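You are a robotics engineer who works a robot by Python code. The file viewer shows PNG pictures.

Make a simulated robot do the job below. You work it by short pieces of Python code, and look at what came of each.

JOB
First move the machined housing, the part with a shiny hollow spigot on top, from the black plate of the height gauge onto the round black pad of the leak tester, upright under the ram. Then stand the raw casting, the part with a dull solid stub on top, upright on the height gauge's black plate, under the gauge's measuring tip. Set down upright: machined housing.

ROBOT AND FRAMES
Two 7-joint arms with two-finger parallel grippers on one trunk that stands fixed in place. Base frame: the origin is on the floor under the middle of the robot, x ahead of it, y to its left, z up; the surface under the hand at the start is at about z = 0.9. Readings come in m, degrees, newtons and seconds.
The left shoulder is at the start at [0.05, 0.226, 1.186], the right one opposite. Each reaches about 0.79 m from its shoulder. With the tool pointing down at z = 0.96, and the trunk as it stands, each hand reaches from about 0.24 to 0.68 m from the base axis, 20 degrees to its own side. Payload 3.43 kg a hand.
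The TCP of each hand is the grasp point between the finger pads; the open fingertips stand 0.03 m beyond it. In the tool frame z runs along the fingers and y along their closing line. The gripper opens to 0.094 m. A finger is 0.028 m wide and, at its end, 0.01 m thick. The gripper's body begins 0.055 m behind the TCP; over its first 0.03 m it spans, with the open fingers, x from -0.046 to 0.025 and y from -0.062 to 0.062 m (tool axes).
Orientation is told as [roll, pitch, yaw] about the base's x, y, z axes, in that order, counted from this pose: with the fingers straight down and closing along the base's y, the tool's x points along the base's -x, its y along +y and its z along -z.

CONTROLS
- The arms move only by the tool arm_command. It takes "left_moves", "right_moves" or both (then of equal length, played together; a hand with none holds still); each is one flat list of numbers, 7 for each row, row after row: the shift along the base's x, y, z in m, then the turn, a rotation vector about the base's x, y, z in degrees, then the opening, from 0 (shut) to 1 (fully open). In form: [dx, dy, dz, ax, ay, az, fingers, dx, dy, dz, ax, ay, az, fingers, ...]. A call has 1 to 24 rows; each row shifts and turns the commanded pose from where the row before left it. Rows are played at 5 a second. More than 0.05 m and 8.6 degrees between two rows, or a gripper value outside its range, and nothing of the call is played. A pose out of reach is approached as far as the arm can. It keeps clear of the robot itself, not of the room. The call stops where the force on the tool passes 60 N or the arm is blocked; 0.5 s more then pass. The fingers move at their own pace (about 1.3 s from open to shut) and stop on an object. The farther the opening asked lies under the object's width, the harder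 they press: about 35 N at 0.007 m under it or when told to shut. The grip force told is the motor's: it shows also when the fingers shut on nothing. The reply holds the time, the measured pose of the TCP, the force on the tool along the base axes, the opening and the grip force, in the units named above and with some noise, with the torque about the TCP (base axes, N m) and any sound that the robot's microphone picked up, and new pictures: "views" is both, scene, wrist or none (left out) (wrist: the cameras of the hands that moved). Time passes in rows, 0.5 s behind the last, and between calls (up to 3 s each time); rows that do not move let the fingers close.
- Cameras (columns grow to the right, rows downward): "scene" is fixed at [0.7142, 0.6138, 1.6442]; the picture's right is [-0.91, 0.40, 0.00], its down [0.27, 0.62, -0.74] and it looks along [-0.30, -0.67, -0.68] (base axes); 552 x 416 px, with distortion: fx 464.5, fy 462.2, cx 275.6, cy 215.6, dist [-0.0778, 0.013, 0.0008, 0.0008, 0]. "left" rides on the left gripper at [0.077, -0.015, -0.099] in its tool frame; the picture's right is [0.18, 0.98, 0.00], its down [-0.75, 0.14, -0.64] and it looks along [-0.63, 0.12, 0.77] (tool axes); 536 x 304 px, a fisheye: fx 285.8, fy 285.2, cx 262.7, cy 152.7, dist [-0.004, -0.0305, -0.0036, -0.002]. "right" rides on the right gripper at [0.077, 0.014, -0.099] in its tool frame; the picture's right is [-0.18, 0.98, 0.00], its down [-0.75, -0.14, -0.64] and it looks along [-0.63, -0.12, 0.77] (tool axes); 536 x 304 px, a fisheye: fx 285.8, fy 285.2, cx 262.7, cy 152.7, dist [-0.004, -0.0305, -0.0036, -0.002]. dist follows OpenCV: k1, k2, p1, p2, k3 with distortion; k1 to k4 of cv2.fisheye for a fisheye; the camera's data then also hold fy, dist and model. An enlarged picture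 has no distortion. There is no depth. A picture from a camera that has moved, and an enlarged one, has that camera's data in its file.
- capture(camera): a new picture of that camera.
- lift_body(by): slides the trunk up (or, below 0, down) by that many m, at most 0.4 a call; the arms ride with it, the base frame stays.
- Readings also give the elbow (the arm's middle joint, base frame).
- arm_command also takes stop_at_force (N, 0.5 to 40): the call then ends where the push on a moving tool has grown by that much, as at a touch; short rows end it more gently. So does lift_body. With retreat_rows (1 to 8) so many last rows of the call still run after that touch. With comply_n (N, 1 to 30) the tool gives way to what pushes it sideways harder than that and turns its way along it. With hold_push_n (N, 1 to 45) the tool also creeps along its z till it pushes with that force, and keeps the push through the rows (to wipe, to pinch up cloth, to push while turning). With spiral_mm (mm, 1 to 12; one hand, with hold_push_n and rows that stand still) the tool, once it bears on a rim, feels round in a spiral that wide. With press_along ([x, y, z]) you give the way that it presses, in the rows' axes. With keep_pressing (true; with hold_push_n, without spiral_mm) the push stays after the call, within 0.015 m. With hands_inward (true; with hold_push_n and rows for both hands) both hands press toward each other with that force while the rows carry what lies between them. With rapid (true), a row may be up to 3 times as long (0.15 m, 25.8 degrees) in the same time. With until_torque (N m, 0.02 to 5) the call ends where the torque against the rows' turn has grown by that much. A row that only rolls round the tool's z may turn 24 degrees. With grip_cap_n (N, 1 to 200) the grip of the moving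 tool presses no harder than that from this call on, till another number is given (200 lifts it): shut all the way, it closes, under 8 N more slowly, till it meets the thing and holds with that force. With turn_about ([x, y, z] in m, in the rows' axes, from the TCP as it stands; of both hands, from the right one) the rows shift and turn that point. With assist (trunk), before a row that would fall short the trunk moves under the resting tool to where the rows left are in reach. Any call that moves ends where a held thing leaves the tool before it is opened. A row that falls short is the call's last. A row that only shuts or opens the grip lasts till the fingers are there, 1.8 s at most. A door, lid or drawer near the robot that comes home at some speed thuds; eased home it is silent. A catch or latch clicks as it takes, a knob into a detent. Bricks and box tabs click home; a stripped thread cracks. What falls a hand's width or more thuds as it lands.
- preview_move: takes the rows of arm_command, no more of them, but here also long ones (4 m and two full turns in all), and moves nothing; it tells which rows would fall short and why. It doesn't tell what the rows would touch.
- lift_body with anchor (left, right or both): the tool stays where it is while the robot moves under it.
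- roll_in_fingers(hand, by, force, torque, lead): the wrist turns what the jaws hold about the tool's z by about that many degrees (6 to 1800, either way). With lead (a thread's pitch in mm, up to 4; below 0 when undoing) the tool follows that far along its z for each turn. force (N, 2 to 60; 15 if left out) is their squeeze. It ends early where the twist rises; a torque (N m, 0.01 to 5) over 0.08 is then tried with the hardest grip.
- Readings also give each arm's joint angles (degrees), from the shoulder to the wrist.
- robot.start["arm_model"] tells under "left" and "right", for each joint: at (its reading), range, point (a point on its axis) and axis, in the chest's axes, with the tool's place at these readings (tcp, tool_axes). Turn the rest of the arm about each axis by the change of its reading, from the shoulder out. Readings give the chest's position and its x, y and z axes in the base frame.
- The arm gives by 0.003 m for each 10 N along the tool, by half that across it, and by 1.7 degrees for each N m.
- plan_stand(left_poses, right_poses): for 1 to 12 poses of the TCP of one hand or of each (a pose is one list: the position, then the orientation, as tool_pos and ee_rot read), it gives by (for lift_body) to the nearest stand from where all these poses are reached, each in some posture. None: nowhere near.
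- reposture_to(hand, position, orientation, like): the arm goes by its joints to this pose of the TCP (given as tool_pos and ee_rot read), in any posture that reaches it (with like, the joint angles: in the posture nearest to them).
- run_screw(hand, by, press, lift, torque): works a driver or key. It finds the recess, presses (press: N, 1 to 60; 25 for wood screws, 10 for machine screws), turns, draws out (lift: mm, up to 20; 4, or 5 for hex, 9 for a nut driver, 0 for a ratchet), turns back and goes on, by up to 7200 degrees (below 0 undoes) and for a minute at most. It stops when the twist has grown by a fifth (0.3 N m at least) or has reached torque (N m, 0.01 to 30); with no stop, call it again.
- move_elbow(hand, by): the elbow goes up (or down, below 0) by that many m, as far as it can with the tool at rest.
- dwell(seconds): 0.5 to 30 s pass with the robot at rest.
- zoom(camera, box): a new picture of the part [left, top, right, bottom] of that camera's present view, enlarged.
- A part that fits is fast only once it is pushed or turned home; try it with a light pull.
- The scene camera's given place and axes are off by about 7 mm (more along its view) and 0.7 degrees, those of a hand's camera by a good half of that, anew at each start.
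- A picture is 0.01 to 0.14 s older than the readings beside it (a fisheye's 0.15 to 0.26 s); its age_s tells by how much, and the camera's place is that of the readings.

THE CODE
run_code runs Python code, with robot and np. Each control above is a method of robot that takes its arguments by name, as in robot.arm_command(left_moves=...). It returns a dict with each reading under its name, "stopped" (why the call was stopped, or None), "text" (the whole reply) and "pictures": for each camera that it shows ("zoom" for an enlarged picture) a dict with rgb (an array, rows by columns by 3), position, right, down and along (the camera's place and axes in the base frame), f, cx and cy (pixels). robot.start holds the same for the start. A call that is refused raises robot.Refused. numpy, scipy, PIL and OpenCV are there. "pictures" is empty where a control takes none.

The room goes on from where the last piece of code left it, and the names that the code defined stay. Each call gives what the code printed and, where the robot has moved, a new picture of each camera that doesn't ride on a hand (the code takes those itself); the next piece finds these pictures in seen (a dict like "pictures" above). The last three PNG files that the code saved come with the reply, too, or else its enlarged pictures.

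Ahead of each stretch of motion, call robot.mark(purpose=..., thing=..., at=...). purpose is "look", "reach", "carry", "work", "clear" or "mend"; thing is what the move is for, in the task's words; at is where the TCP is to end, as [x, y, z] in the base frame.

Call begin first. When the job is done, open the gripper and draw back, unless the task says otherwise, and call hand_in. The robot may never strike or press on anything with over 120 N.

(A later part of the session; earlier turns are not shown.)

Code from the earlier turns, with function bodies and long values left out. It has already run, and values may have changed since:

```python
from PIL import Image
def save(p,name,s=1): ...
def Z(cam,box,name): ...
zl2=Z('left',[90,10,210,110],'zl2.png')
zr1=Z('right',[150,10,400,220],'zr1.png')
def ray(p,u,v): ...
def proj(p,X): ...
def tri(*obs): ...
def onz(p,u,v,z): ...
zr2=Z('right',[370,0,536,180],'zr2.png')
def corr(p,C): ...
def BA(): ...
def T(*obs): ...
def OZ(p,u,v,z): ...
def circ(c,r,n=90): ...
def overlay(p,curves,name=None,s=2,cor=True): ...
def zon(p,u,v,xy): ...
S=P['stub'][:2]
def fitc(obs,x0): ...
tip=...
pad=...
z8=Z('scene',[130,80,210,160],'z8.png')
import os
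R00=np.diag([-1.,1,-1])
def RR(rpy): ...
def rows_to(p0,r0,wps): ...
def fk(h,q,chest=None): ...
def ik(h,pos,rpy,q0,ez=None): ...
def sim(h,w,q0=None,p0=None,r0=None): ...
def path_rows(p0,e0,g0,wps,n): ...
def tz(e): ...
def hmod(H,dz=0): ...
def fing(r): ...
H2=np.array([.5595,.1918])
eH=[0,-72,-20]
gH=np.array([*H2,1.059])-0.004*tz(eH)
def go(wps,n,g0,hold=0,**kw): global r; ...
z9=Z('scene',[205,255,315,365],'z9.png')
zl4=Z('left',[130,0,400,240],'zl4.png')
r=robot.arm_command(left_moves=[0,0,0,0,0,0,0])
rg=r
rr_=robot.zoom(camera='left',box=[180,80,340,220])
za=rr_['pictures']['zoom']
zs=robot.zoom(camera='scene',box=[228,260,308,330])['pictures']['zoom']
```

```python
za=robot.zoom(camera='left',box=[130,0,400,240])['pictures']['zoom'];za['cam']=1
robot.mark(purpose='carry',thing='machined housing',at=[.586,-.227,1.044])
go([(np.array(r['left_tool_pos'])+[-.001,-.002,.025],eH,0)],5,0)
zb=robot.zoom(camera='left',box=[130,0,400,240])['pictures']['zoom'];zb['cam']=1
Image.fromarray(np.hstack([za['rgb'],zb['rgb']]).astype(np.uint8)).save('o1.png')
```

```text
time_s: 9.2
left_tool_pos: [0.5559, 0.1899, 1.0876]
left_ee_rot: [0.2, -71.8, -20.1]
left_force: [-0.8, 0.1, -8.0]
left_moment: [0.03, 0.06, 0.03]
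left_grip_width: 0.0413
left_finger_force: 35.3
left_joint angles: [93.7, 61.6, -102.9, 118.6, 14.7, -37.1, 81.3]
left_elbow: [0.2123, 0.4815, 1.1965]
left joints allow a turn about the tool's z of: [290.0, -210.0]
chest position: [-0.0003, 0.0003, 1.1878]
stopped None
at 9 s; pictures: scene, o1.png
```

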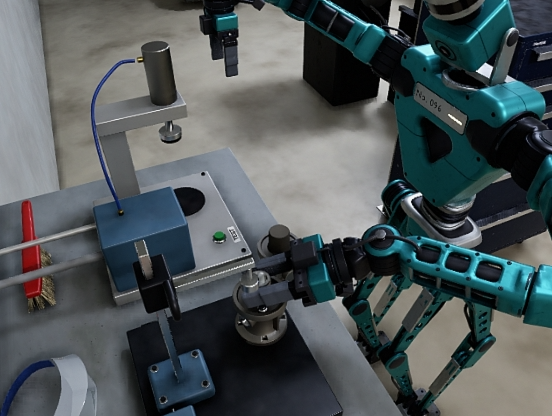

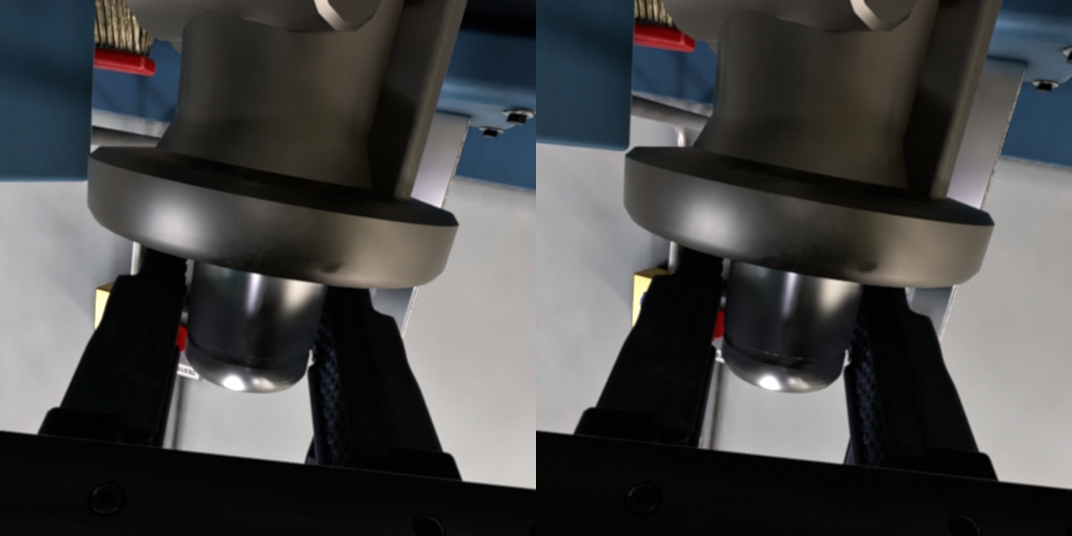

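```python
eP=[0.2,-71.9,-33]
go([([.543,.11,1.133],[.2,-71.9,-23],0),([.535,-.06,1.133],[.2,-71.9,-29],0),([.536,-.165,1.088],eP,0),([.552,-.206,1.060],eP,0)],19,0)
zb=robot.zoom(camera='left',box=[130,0,400,240])['pictures']['zoom'];zb['cam']=1
Image.fromarray(np.hstack([za['rgb'],zb['rgb']]).astype(np.uint8)).save('o1.png')
R1=robot.capture(camera='right')['pictures']['right'];R1['cam']=2
overlay(R1,[circ(pad,pad[3]),circ([*pad[:2],1.109],.022)],'o2.png')
zs=robot.zoom(camera='scene',box=[130,90,290,240])['pictures']['zoom'];zs['cam']=0
overlay(zs,[circ(pad,pad[3])],'o3.png');
```

```text
time_s: 14.2
left_tool_pos: [0.5535, -0.2055, 1.06]
left_ee_rot: [0.2, -72.3, -33.0]
left_force: [0.7, 0.6, -7.3]
left_moment: [0.04, 0.09, 0.01]
left_grip_width: 0.0417
left_finger_force: 34.7
left_joint angles: [87.6, -5.3, -100.7, 78.4, 13.8, -49.9, 89.2]
left_elbow: [0.3483, 0.1762, 1.173]
left joints allow a turn about the tool's z of: [100.0, -140.0]
chest position: [-0.0002, -0.0008, 1.1888]
stopped None
at 14 s; pictures: scene, o1.png, o2.png, o3.png
```

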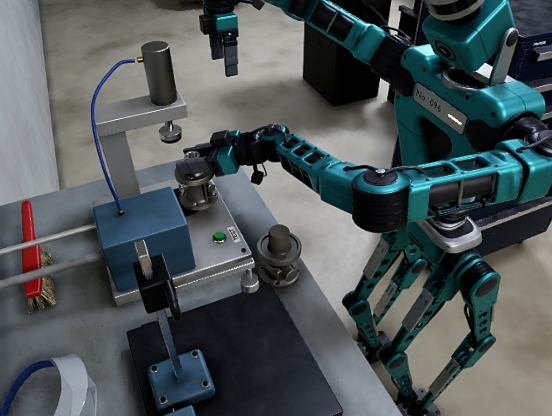

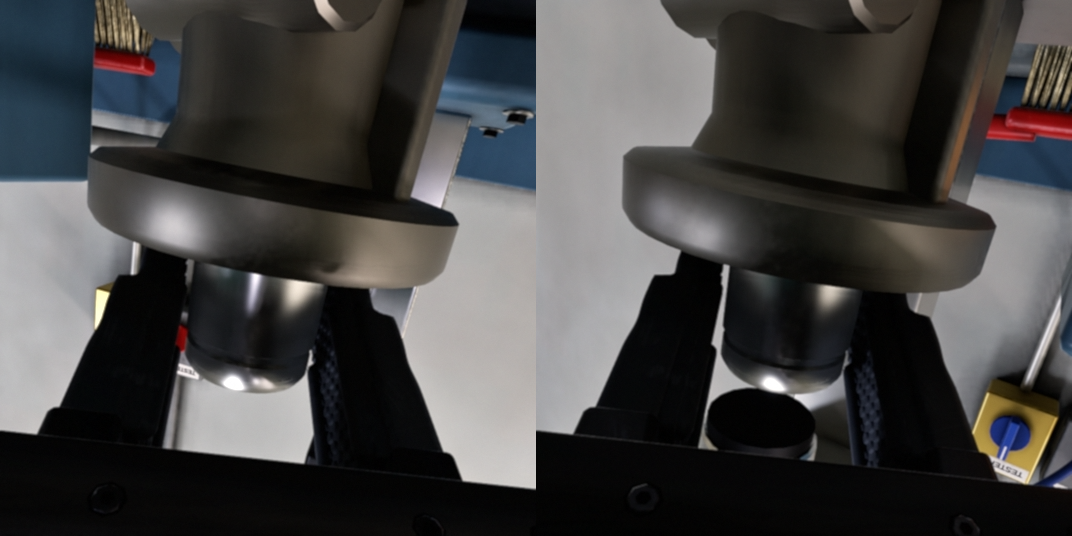

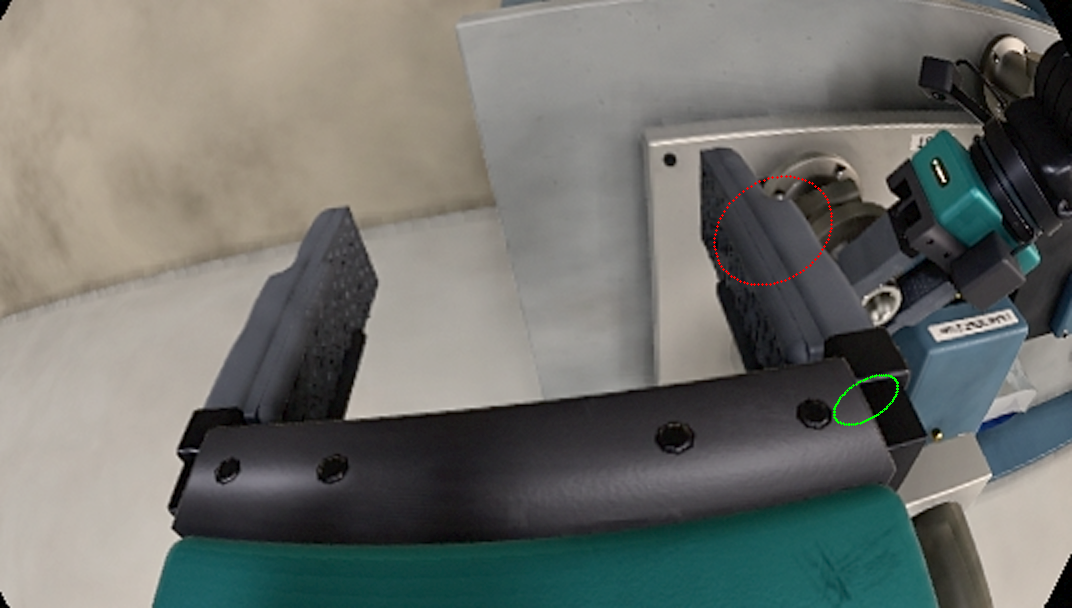

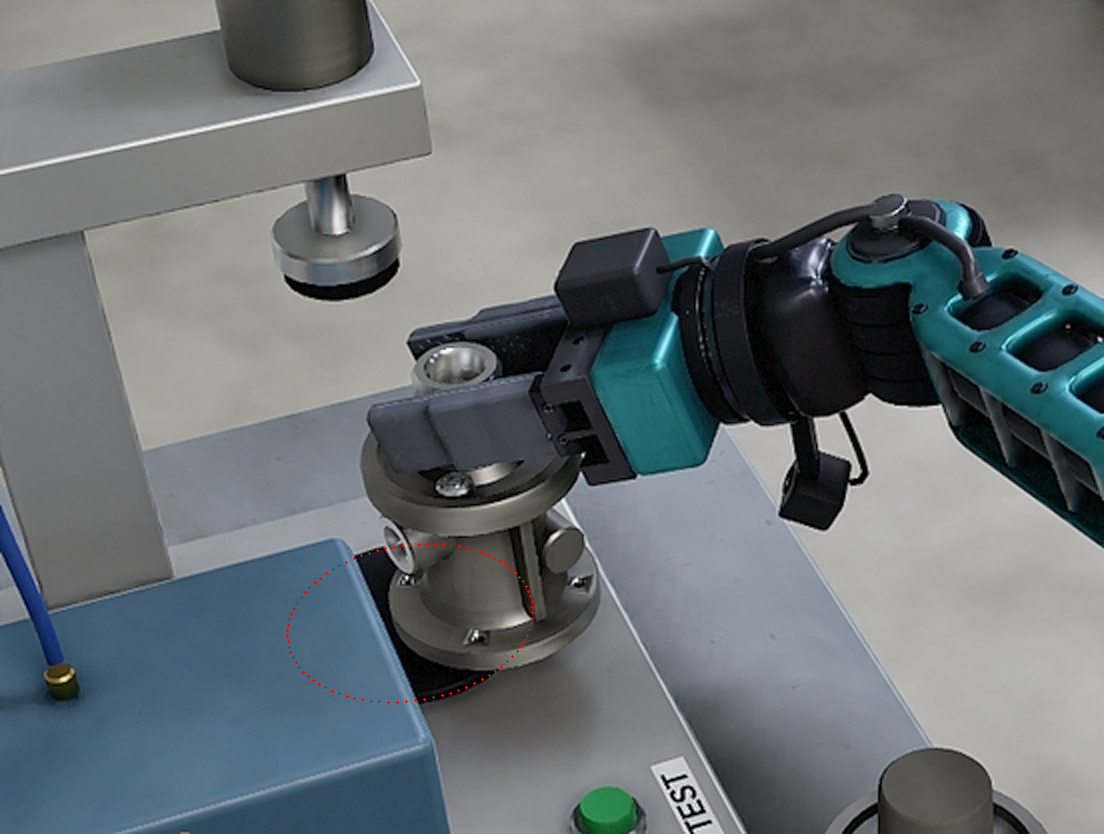

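```python
ramf,e=fitc([(zb,[(171,417),(190,395),(222,389),(255,399),(280,430),(232,449)]),(z8,[(233,313),(255,327),(280,330),(312,323),(336,303)]),(zr1,[(142,412),(160,400),(182,396),(205,404),(219,418)])],[.589,-.229,1.109,.022]);print('ram',ramf,e)
Rg=RR(rg['left_ee_rot']).as_matrix()@R00
off=Rg.T@(np.array([*H2,1.072])-rg['left_tool_pos']);print(off)
Rn=RR(r['left_ee_rot']).as_matrix()@R00
top=np.array(r['left_tool_pos'])+Rn@off;print('top',top,T((zs,228,183),(R1,440,152)))
zs=robot.zoom(camera='scene',box=[160,140,240,220])['pictures']['zoom'];zs['cam']=0
overlay(zs,hmod(top[:2],top[2]-1.071)+[circ(pad,pad[3]),fing(r)],'o1.png');overlay(zb,hmod(top[:2],top[2]-1.071)+[circ(ramf,ramf[3])],'o2.png');
```

```text
ram [ 0.5876 -0.2267  1.1112  0.022 ] 2.36
[-0.0121861   0.00071038 -0.00133949]
top [ 0.55591942 -0.20622974  1.07201723] (array([ 0.554 , -0.2076,  1.0666]), [0.0015, 0.0015])
at 14 s; pictures: o1.png, o2.png
```

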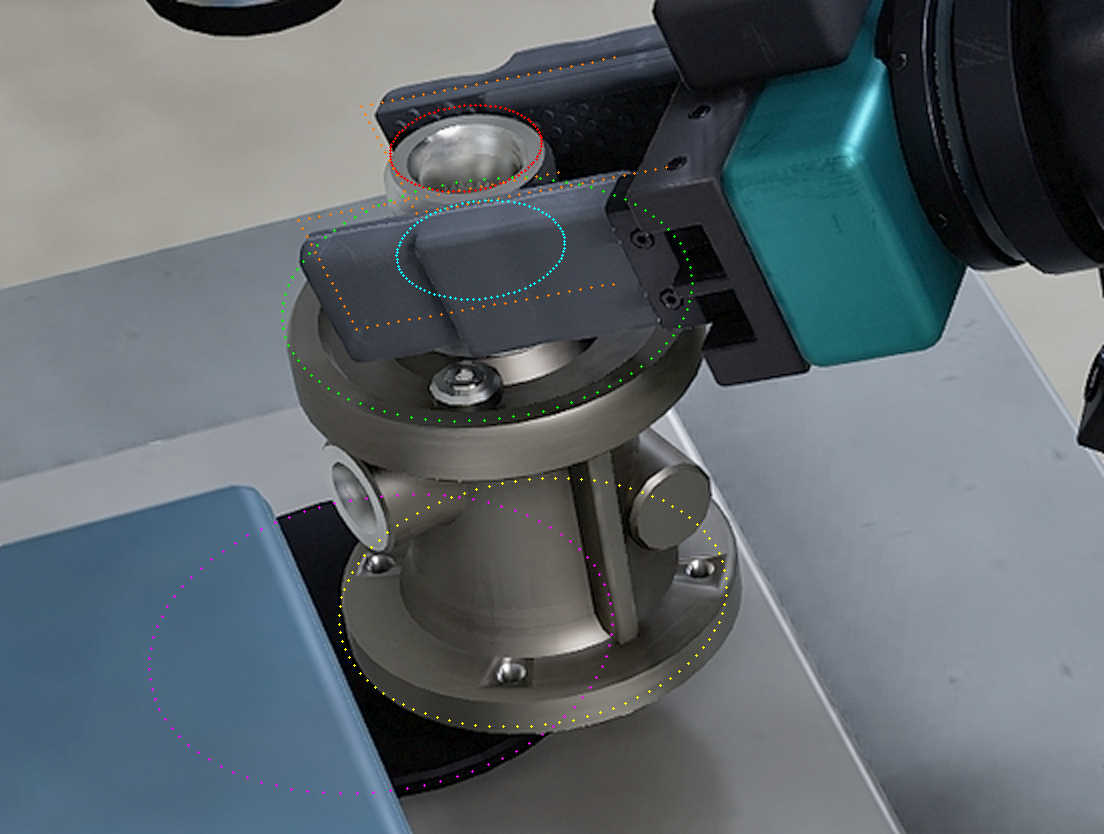

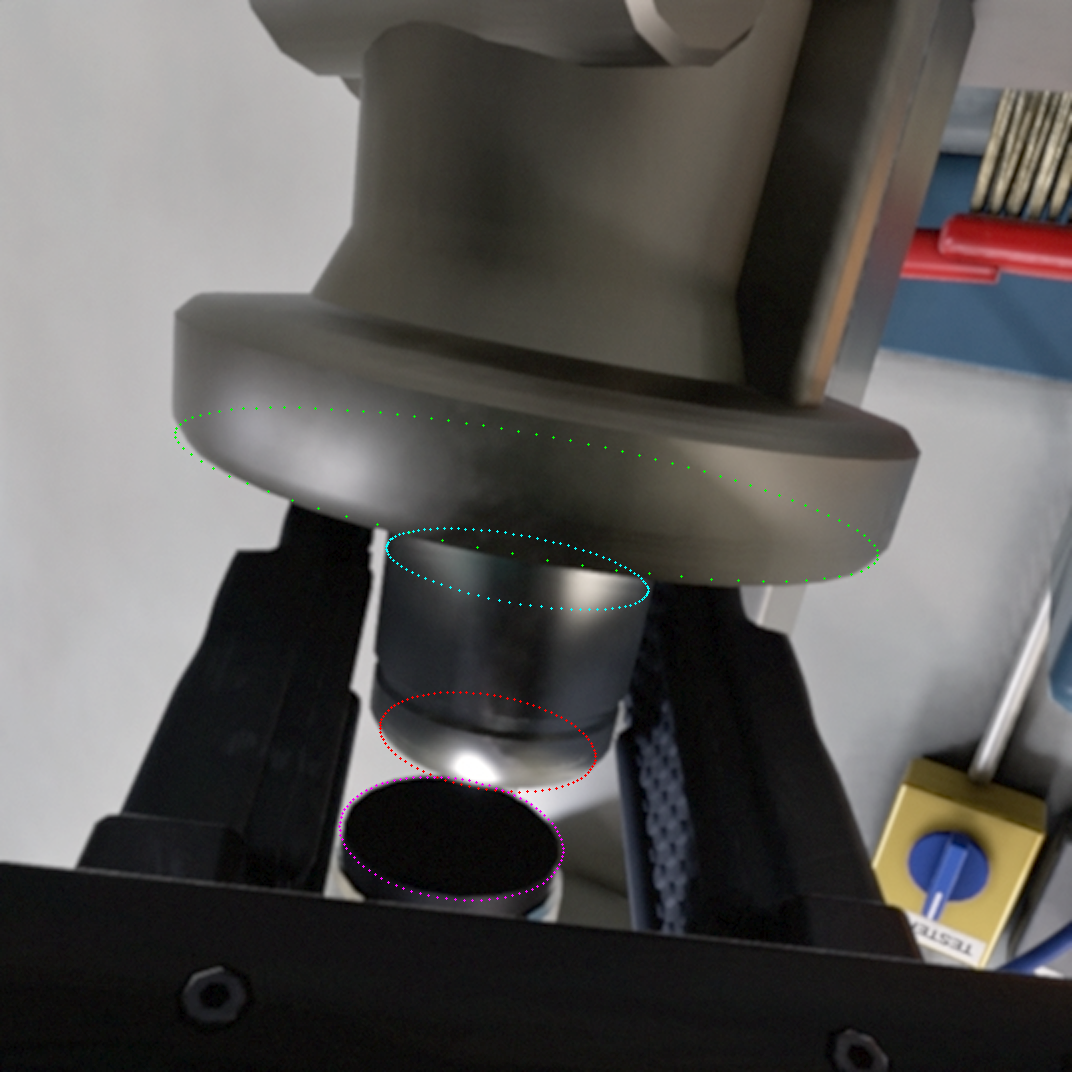

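```python
go([([.5865,-.2272,1.054],eP,0)],5,0)
r=robot.arm_command(left_moves=[0,0,-.003,0,0,0,0]*2+[0,0,-.0015,0,0,0,0]*6,stop_at_force=7)
print({k:r[k] for k in ('left_tool_pos','left_ee_rot','left_force','left_moment','left_grip_width','left_finger_force','stopped')})
zs=robot.zoom(camera='scene',box=[145,140,225,220])['pictures']['zoom'];zs['cam']=0
zb=robot.zoom(camera='left',box=[130,0,400,240])['pictures']['zoom'];zb['cam']=1
PD=np.array([.5878,-.2278])
overlay(zs,hmod(PD,-.015)+[circ(pad,pad[3])],'o1.png');overlay(zb,hmod(PD,-.015),'o2.png');
```

```text
time_s: 15.6
left_tool_pos: [0.5849, -0.2299, 1.0536]
left_ee_rot: [-0.2, -71.6, -32.7]
left_force: [0.6, -0.8, -6.9]
left_moment: [0.0, 0.03, 0.0]
left_grip_width: 0.0417
left_finger_force: 34.2
left_joint angles: [86.2, -11.7, -100.4, 63.8, 17.0, -42.3, 85.0]
left_elbow: [0.3422, 0.1432, 1.164]
left joints allow a turn about the tool's z of: [290.0, -130.0]
chest position: [0.0003, -0.0006, 1.188]
stopped None
{'left_tool_pos': [0.5856, -0.2274, 1.0478], 'left_ee_rot': [0.1, -71.8, -33.1], 'left_force': [-1.6, 0.7, -3.3], 'left_moment': [0.03, 0.04, 0.01], 'left_grip_width': 0.0417, 'left_finger_force': 34.9, 'stopped': "stopped in row 5 (left hand): the force on the tool changed by as much as was asked; the commanded pose now lies on the row's line, as far along as the tool got"}
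at 17 s; pictures: scene, o1.png, o2.png
```

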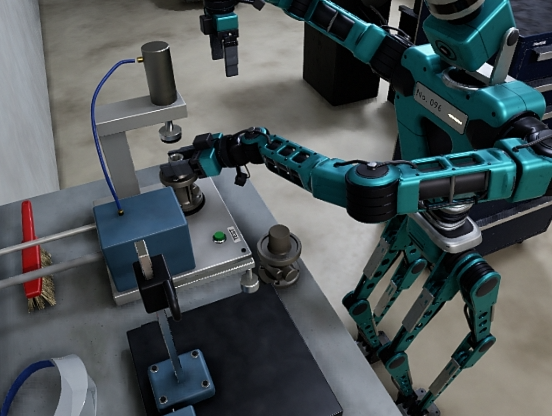

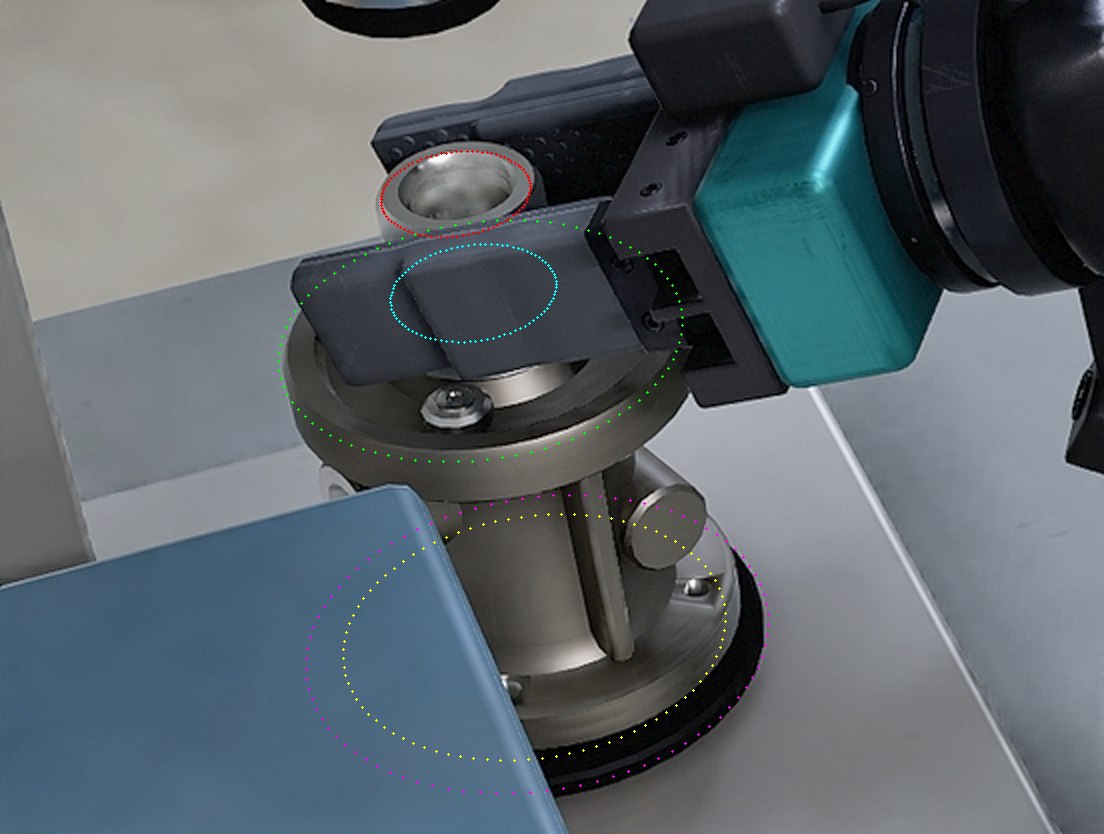

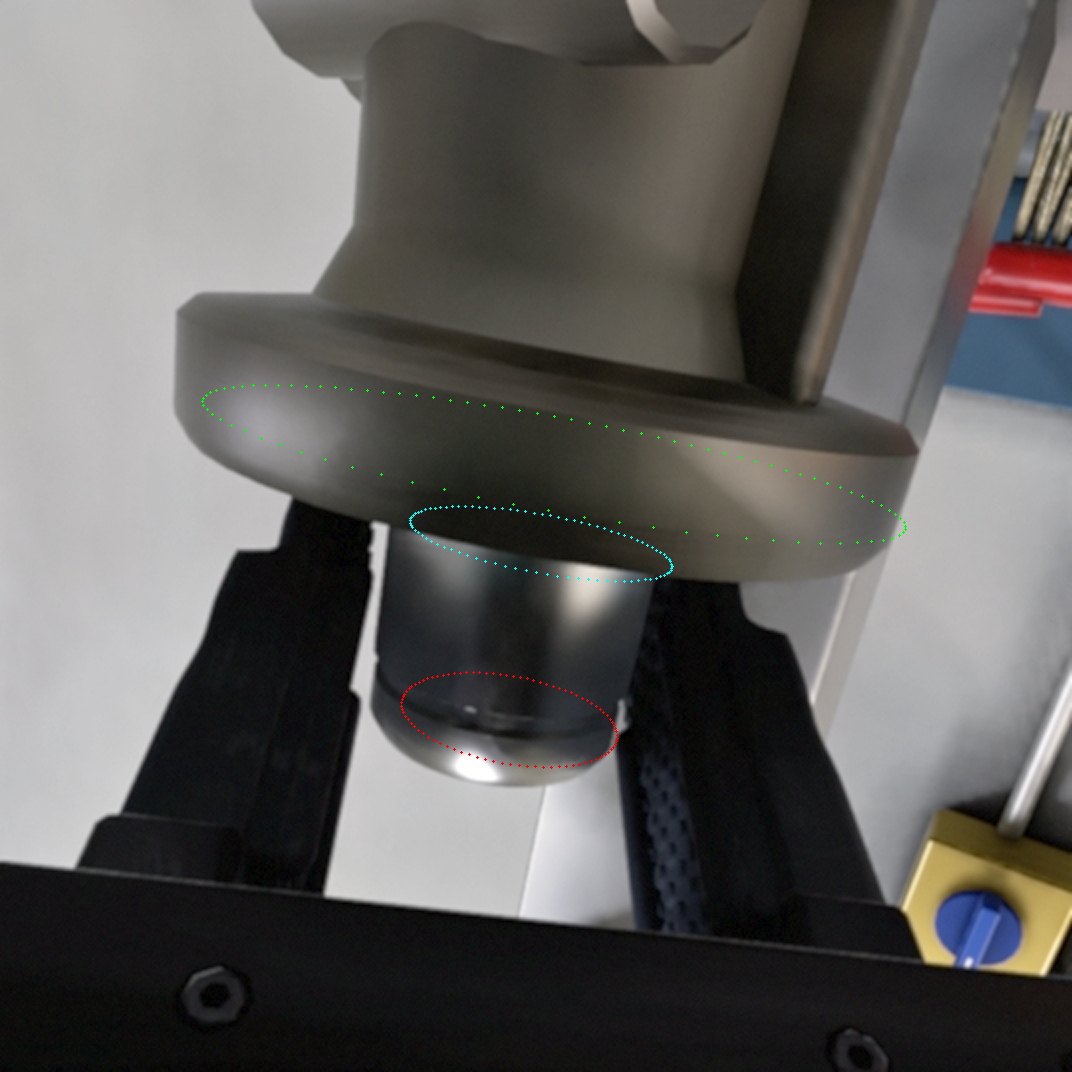

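```python
print('boss',T((zl2,209,283),(zr2,208,327)))
r=robot.arm_command(left_moves=[0,0,-.001,0,0,0,0, 0,0,0,0,0,0,1])
print({k:r[k] for k in ('left_tool_pos','left_force','left_grip_width','stopped')})
assert r['left_grip_width']>0.085
back=np.array(r['left_tool_pos'])-0.08*tz(eP)
robot.mark(purpose='clear',thing='machined housing',at=[float(x) for x in back])
go([(back,eP,1)],5,1)
eS=[0,-72,-30]
gS=np.array([*S,1.010])-0.003*tz(eS)
robot.mark(purpose='reach',thing='raw casting',at=[float(x) for x in gS])
go([([.462,-.06,1.09],[0,-72,-31],1),([.436,.052,1.072],eS,1)],10,1)
zc=robot.zoom(camera='scene',box=[225,180,345,305])['pictures']['zoom'];zc['cam']=0
zb=robot.zoom(camera='left',box=[130,0,400,240])['pictures']['zoom'];zb['cam']=1
def smod(S,dz=0): return [circ([*S,1.0215+dz],.019),circ([*S,.984+dz],.043),circ([*S,.9+dz],.044)]
overlay(zc,smod(S)+[fing(r)],'o1.png');overlay(zb,smod(S)+[fing(r)],'o2.png')
zs=robot.zoom(camera='scene',box=[135,110,245,220])['pictures']['zoom'];zs['cam']=0
overlay(zs,hmod(PD,-.013)+[circ(pad,pad[3])],'o3.png');
```

```text
boss (array([0.4439, 0.0146, 0.9853]), [0.0004, 0.0004])
{'left_tool_pos': [0.5843, -0.2283, 1.0472], 'left_force': [-0.9, 0.7, -0.1], 'left_grip_width': 0.0939, 'stopped': None}
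time_s: 20.3
left_tool_pos: [0.5201, -0.1868, 1.0714]
left_ee_rot: [0.3, -72.0, -33.3]
left_force: [0.6, -0.6, -0.7]
left_moment: [-0.05, 0.03, 0.04]
left_grip_width: 0.0939
left_finger_force: 0.1
left_joint angles: [88.6, -0.7, -98.9, 90.1, 14.2, -57.0, 88.9]
left_elbow: [0.3507, 0.2027, 1.176]
left joints allow a turn about the tool's z of: [120.0, -150.0]
chest position: [0.0001, -0.0002, 1.1857]
stopped None
time_s: 22.7
left_tool_pos: [0.4379, 0.0519, 1.073]
left_ee_rot: [0.1, -72.2, -29.9]
left_force: [0.5, -0.6, -1.3]
left_moment: [0.03, 0.0, -0.02]
left_grip_width: 0.0939
left_finger_force: 0.0
left_joint angles: [89.5, 46.4, -103.9, 137.9, 4.4, -61.2, 90.9]
left_elbow: [0.2746, 0.4328, 1.1816]
left joints allow a turn about the tool's z of: [310.0, -170.0]
chest position: [-0.0005, -0.0008, 1.1876]
stopped None
at 23 s; pictures: scene, o1.png, o2.png, o3.png
```

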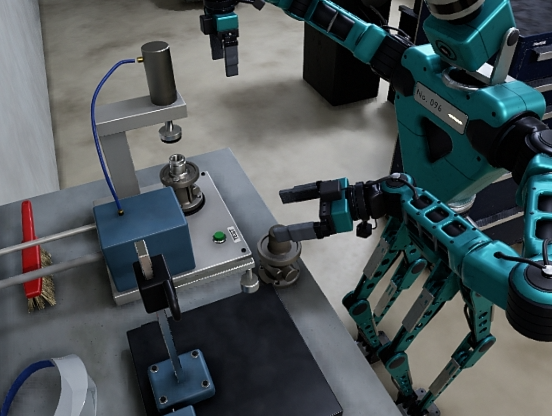

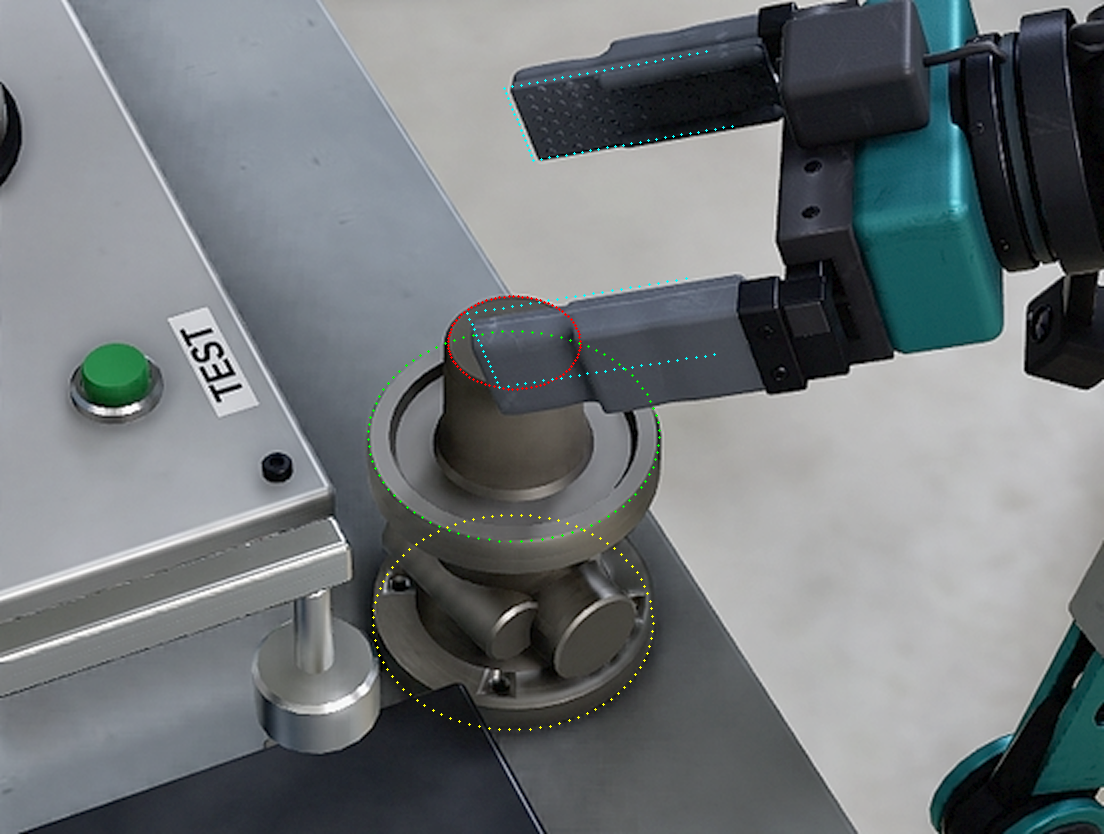

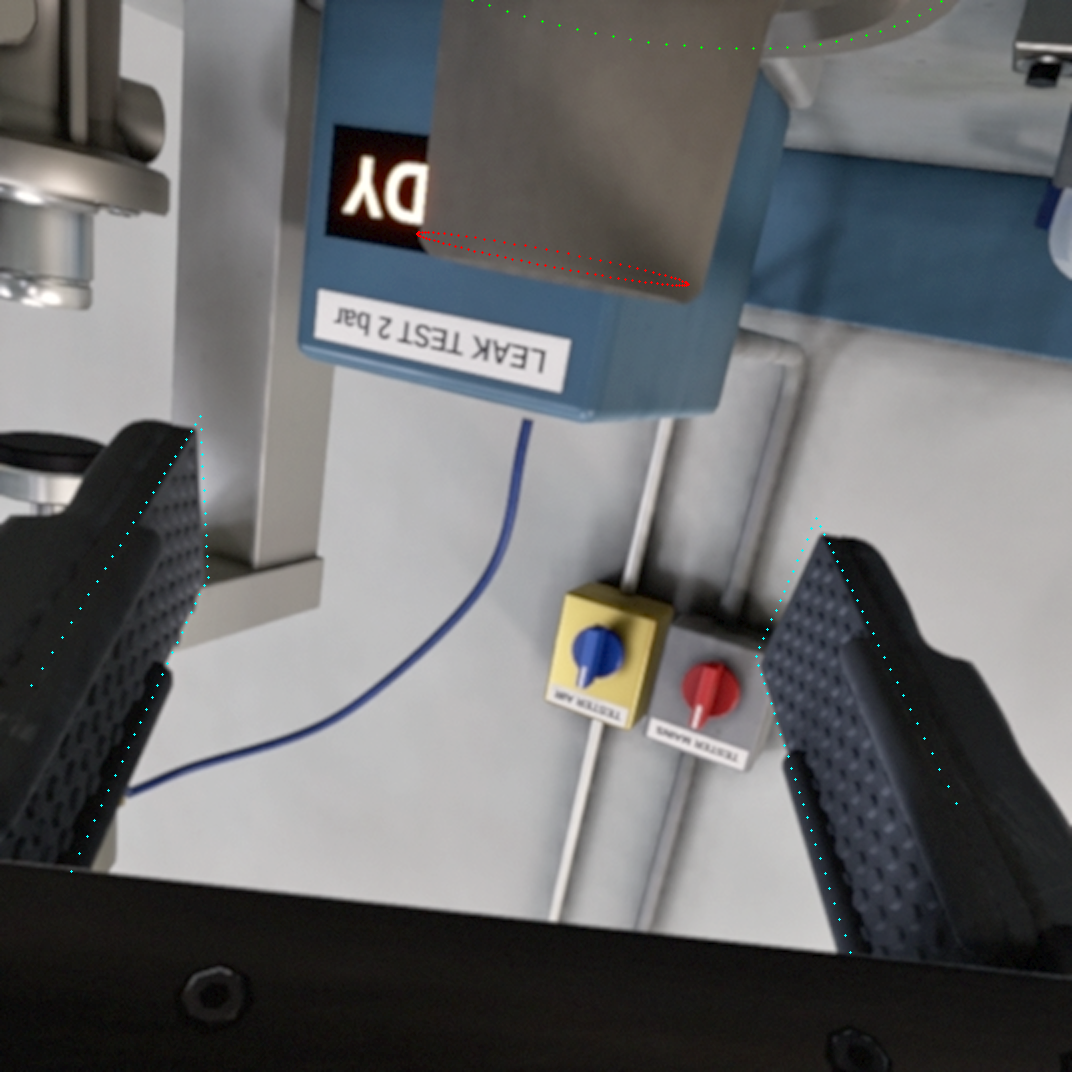

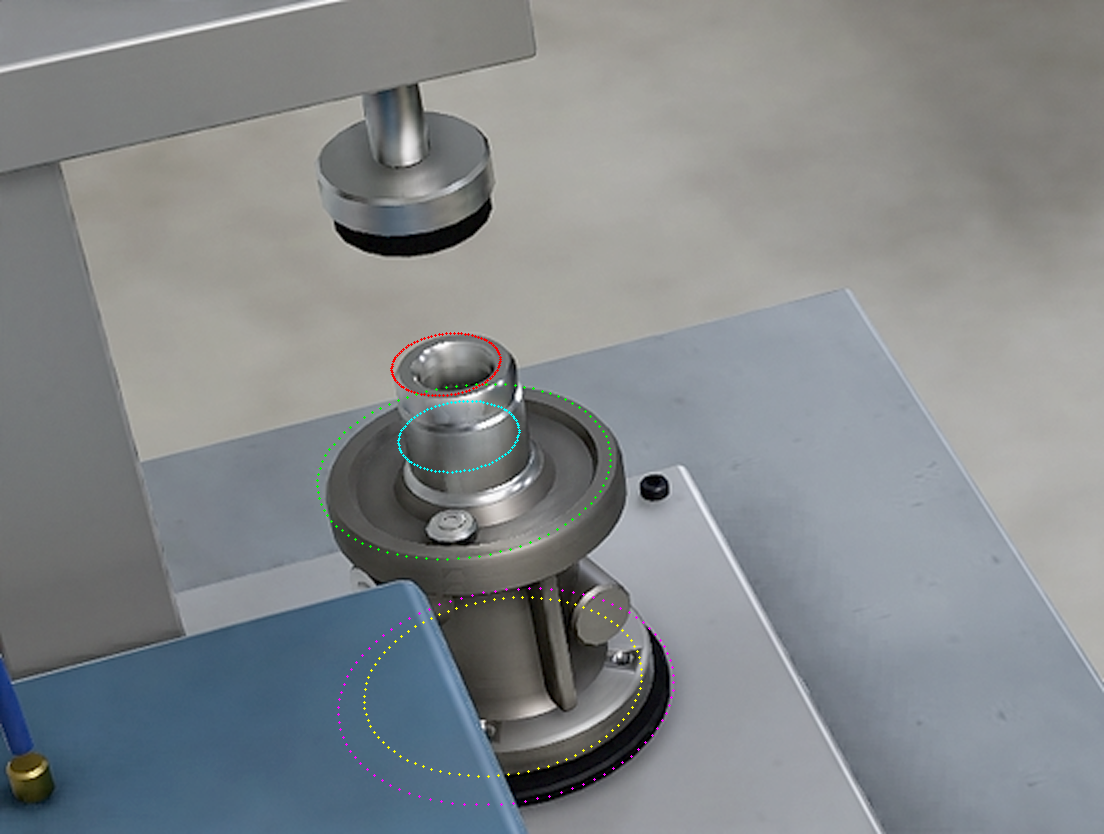

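```python
S=np.array([.4596,.0398]);gS=np.array([*S,1.010])-0.004*tz(eS)
go([(gS,eS,1)],6,1)
r=robot.arm_command(left_moves=[0,0,0,0,0,0,0]);print({k:r[k] for k in ('left_tool_pos','left_ee_rot','left_force','left_moment','left_grip_width','left_finger_force','stopped')})
rg=r
za=robot.zoom(camera='left',box=[130,0,400,240])['pictures']['zoom'];za['cam']=1
assert 0.034<r['left_grip_width']<0.048
robot.mark(purpose='carry',thing='raw casting',at=[.586,.232,1.06])
go([(np.array(r['left_tool_pos'])+[0,0,.075],eS,0)],7,0)
zb=robot.zoom(camera='left',box=[130,0,400,240])['pictures']['zoom'];zb['cam']=1
Image.fromarray(np.hstack([za['rgb'],zb['rgb']]).astype(np.uint8)).save('o1.png')
```

```text
time_s: 24.3
left_tool_pos: [0.4534, 0.0402, 1.0095]
left_ee_rot: [-0.2, -71.7, -29.8]
left_force: [-0.5, -0.5, 0.6]
left_moment: [0.03, 0.01, 0.02]
left_grip_width: 0.0939
left_finger_force: 0.1
left_joint angles: [80.3, 42.2, -107.0, 129.3, -7.4, -58.5, 94.6]
left_elbow: [0.2831, 0.4132, 1.1441]
left joints allow a turn about the tool's z of: [310.0, -180.0]
chest position: [-0.0005, -0.0008, 1.1879]
stopped None
{'left_tool_pos': [0.4536, 0.0405, 1.0096], 'left_ee_rot': [-0.2, -71.7, -29.9], 'left_force': [0.5, 0.8, 0.7], 'left_moment': [-0.02, -0.05, 0.07], 'left_grip_width': 0.0416, 'left_finger_force': 34.8, 'stopped': None}
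time_s: 27.6
left_tool_pos: [0.456, 0.0424, 1.0856]
left_ee_rot: [-0.1, -72.1, -29.9]
left_force: [0.8, -0.4, -7.9]
left_moment: [0.01, 0.03, 0.02]
left_grip_width: 0.0416
left_finger_force: 35.1
left_joint angles: [91.5, 44.2, -102.2, 134.3, 8.6, -59.3, 89.6]
left_elbow: [0.2829, 0.4231, 1.189]
left joints allow a turn about the tool's z of: [310.0, -170.0]
chest position: [0.0, -0.0007, 1.1877]
stopped None
at 28 s; pictures: scene, o1.png
```

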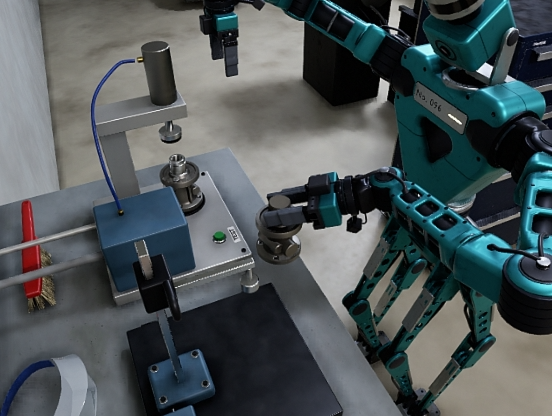

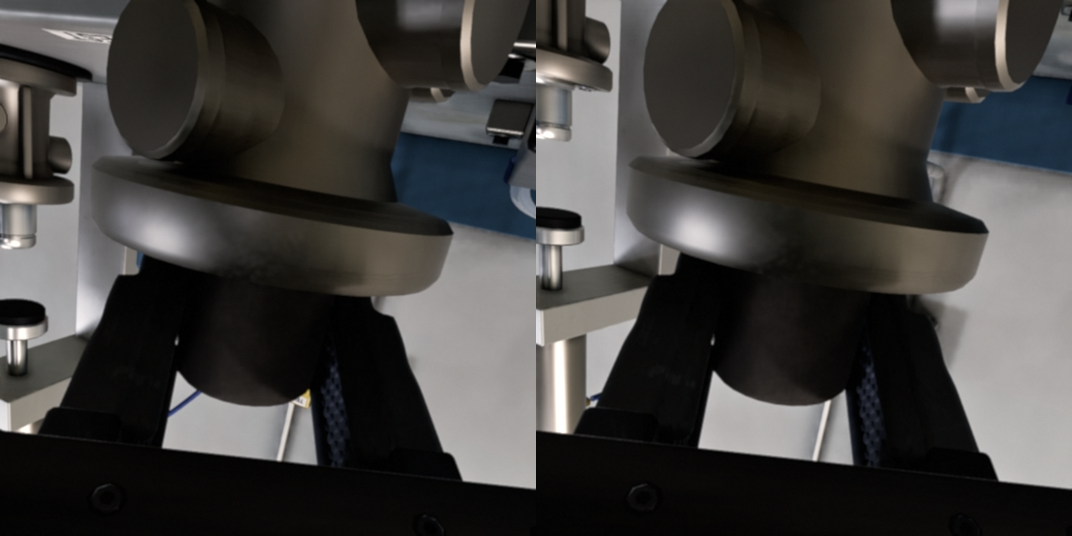

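```python
eG=[-.1,-71.8,-15]
go([([.497,.17,1.085],[-.1,-71.8,-22],0),([.548,.238,1.073],eG,0)],10,0)
Rg=RR(rg['left_ee_rot']).as_matrix()@R00
off=Rg.T@(np.array([*S,1.0225])-rg['left_tool_pos']);print(off);off[1]=0
Rn=RR(r['left_ee_rot']).as_matrix()@R00
top=np.array(r['left_tool_pos'])+Rn@off;print('top',top)
zb=robot.zoom(camera='left',box=[130,0,400,240])['pictures']['zoom'];zb['cam']=1
zs=robot.zoom(camera='scene',box=[205,255,335,385])['pictures']['zoom'];zs['cam']=0
overlay(zs,smod(top[:2],top[2]-1.0225)+[circ(tip,tip[3]),fing(r)],'o1.png');overlay(zb,smod(top[:2],top[2]-1.0225)+[circ(tip,tip[3])],'o2.png');
```

```text
time_s: 30.8
left_tool_pos: [0.5455, 0.2362, 1.0731]
left_ee_rot: [-0.5, -71.9, -14.7]
left_force: [0.2, 0.2, -8.7]
left_moment: [0.0, 0.06, 0.0]
left_grip_width: 0.0416
left_finger_force: 34.8
left_joint angles: [93.9, 68.4, -106.1, 120.6, 9.8, -36.5, 85.0]
left_elbow: [0.1782, 0.5006, 1.1933]
left joints allow a turn about the tool's z of: [290.0, -210.0]
chest position: [0.0011, 0.0008, 1.1892]
stopped None
[-0.01399035  0.00238834  0.00121078]
top [0.55081468 0.2347948  1.0860219 ]
at 31 s; pictures: scene, o1.png, o2.png
```

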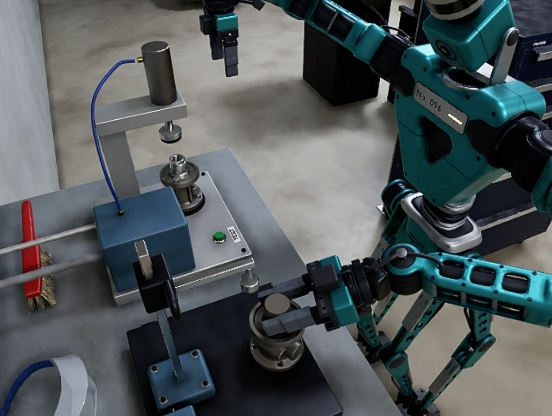

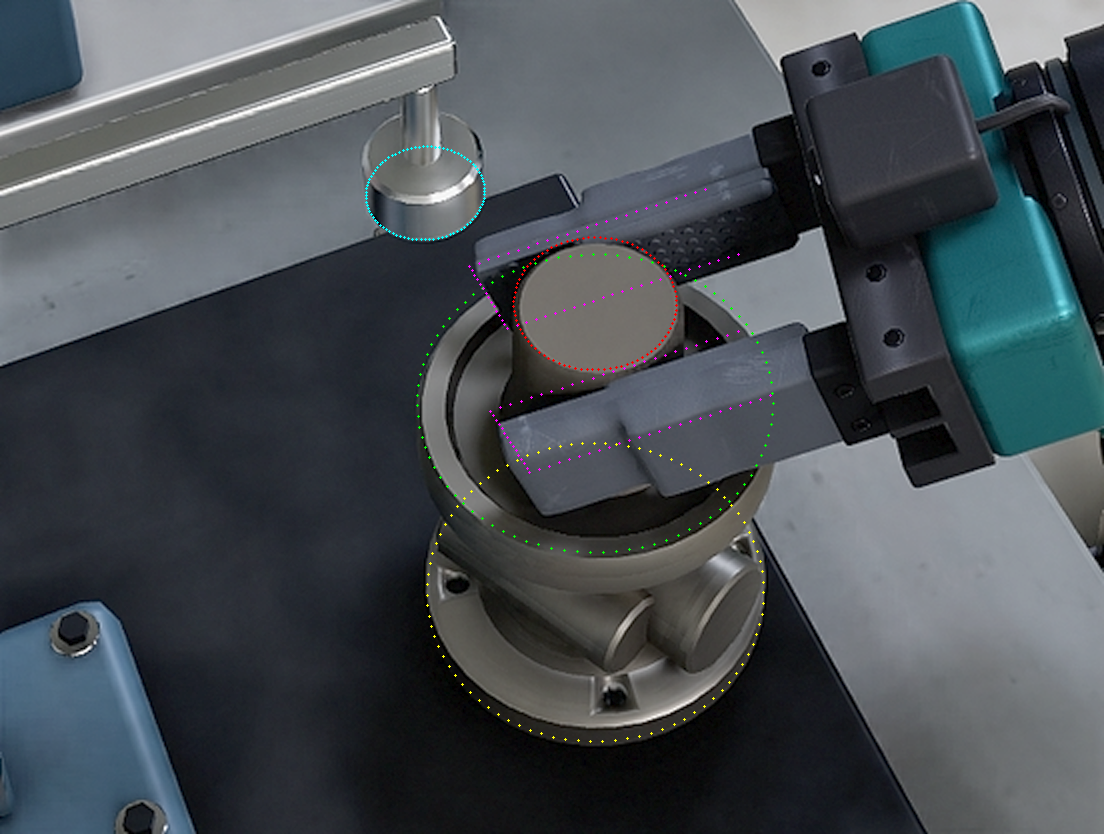

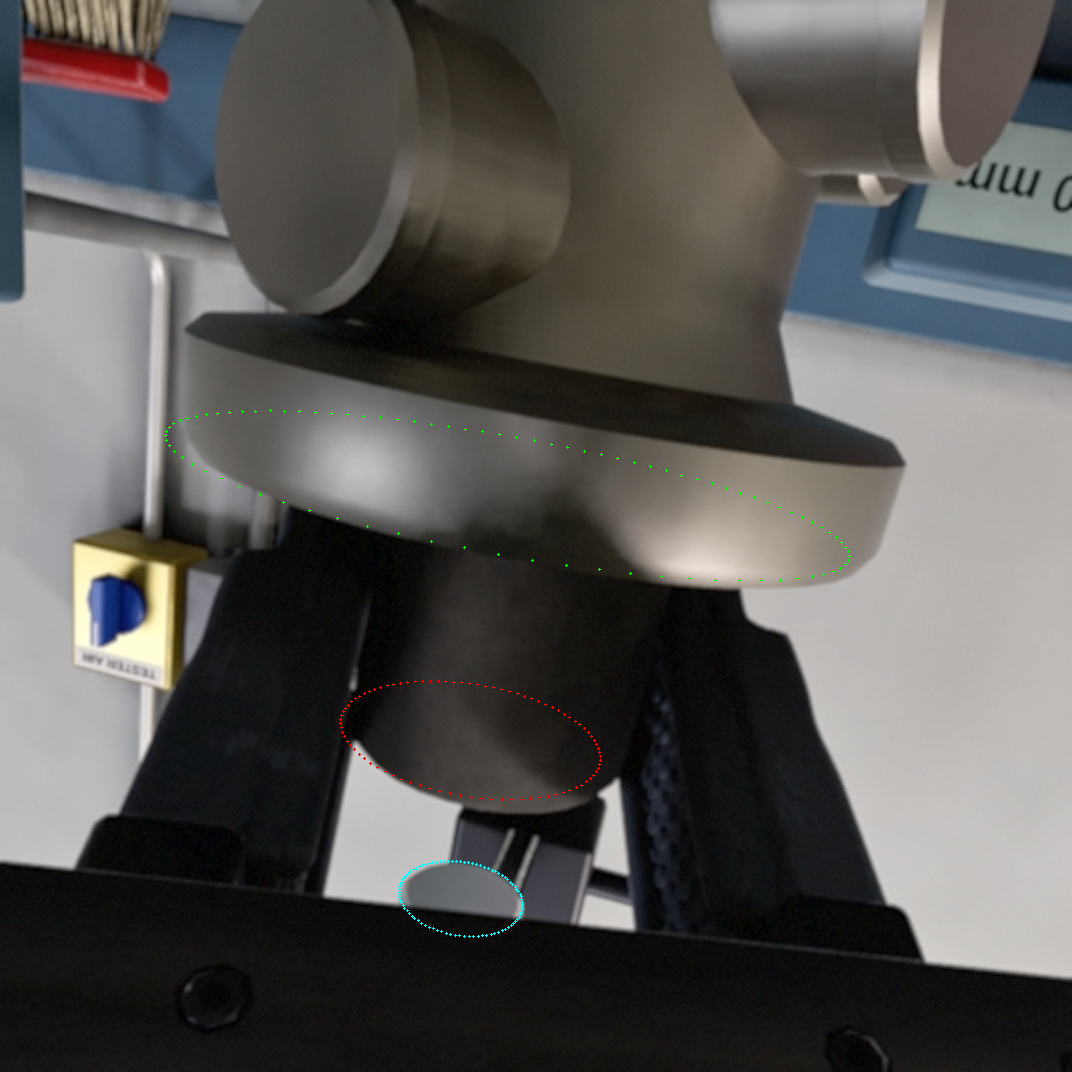

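```python
go([([.5845,.2302,1.067],eG,0)],5,0)
r=robot.arm_command(left_moves=[0,0,-.003,0,0,0,0]*2+[0,0,-.0015,0,0,0,0]*6,stop_at_force=9)
print({k:r[k] for k in ('left_tool_pos','left_ee_rot','left_force','left_moment','left_grip_width','left_finger_force','stopped')})
zb=robot.zoom(camera='left',box=[130,0,400,240])['pictures']['zoom'];zb['cam']=1
zs=robot.zoom(camera='scene',box=[205,255,335,385])['pictures']['zoom'];zs['cam']=0
overlay(zs,smod(tip[:2],.05)+[circ(tip,tip[3])],'o1.png');overlay(zb,smod(tip[:2],.05),'o2.png');
```

```text
time_s: 32.2
left_tool_pos: [0.5862, 0.2318, 1.0659]
left_ee_rot: [-0.6, -71.9, -14.7]
left_force: [0.0, 1.0, -6.9]
left_moment: [0.02, 0.05, -0.02]
left_grip_width: 0.0416
left_finger_force: 35.1
left_joint angles: [92.0, 61.9, -104.6, 111.2, 10.4, -33.5, 85.2]
left_elbow: [0.212, 0.4857, 1.1901]
left joints allow a turn about the tool's z of: [290.0, -210.0]
chest position: [0.0011, 0.0007, 1.1892]
stopped None
{'left_tool_pos': [0.5876, 0.2315, 1.0594], 'left_ee_rot': [-0.1, -71.8, -14.9], 'left_force': [0.7, -0.5, -3.8], 'left_moment': [-0.05, -0.02, 0.05], 'left_grip_width': 0.0416, 'left_finger_force': 34.8, 'stopped': "stopped in row 8 (left hand): the force on the tool changed by as much as was asked; the commanded pose now lies on the row's line, as far along as the tool got"}
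at 34 s; pictures: scene, o1.png, o2.png
```

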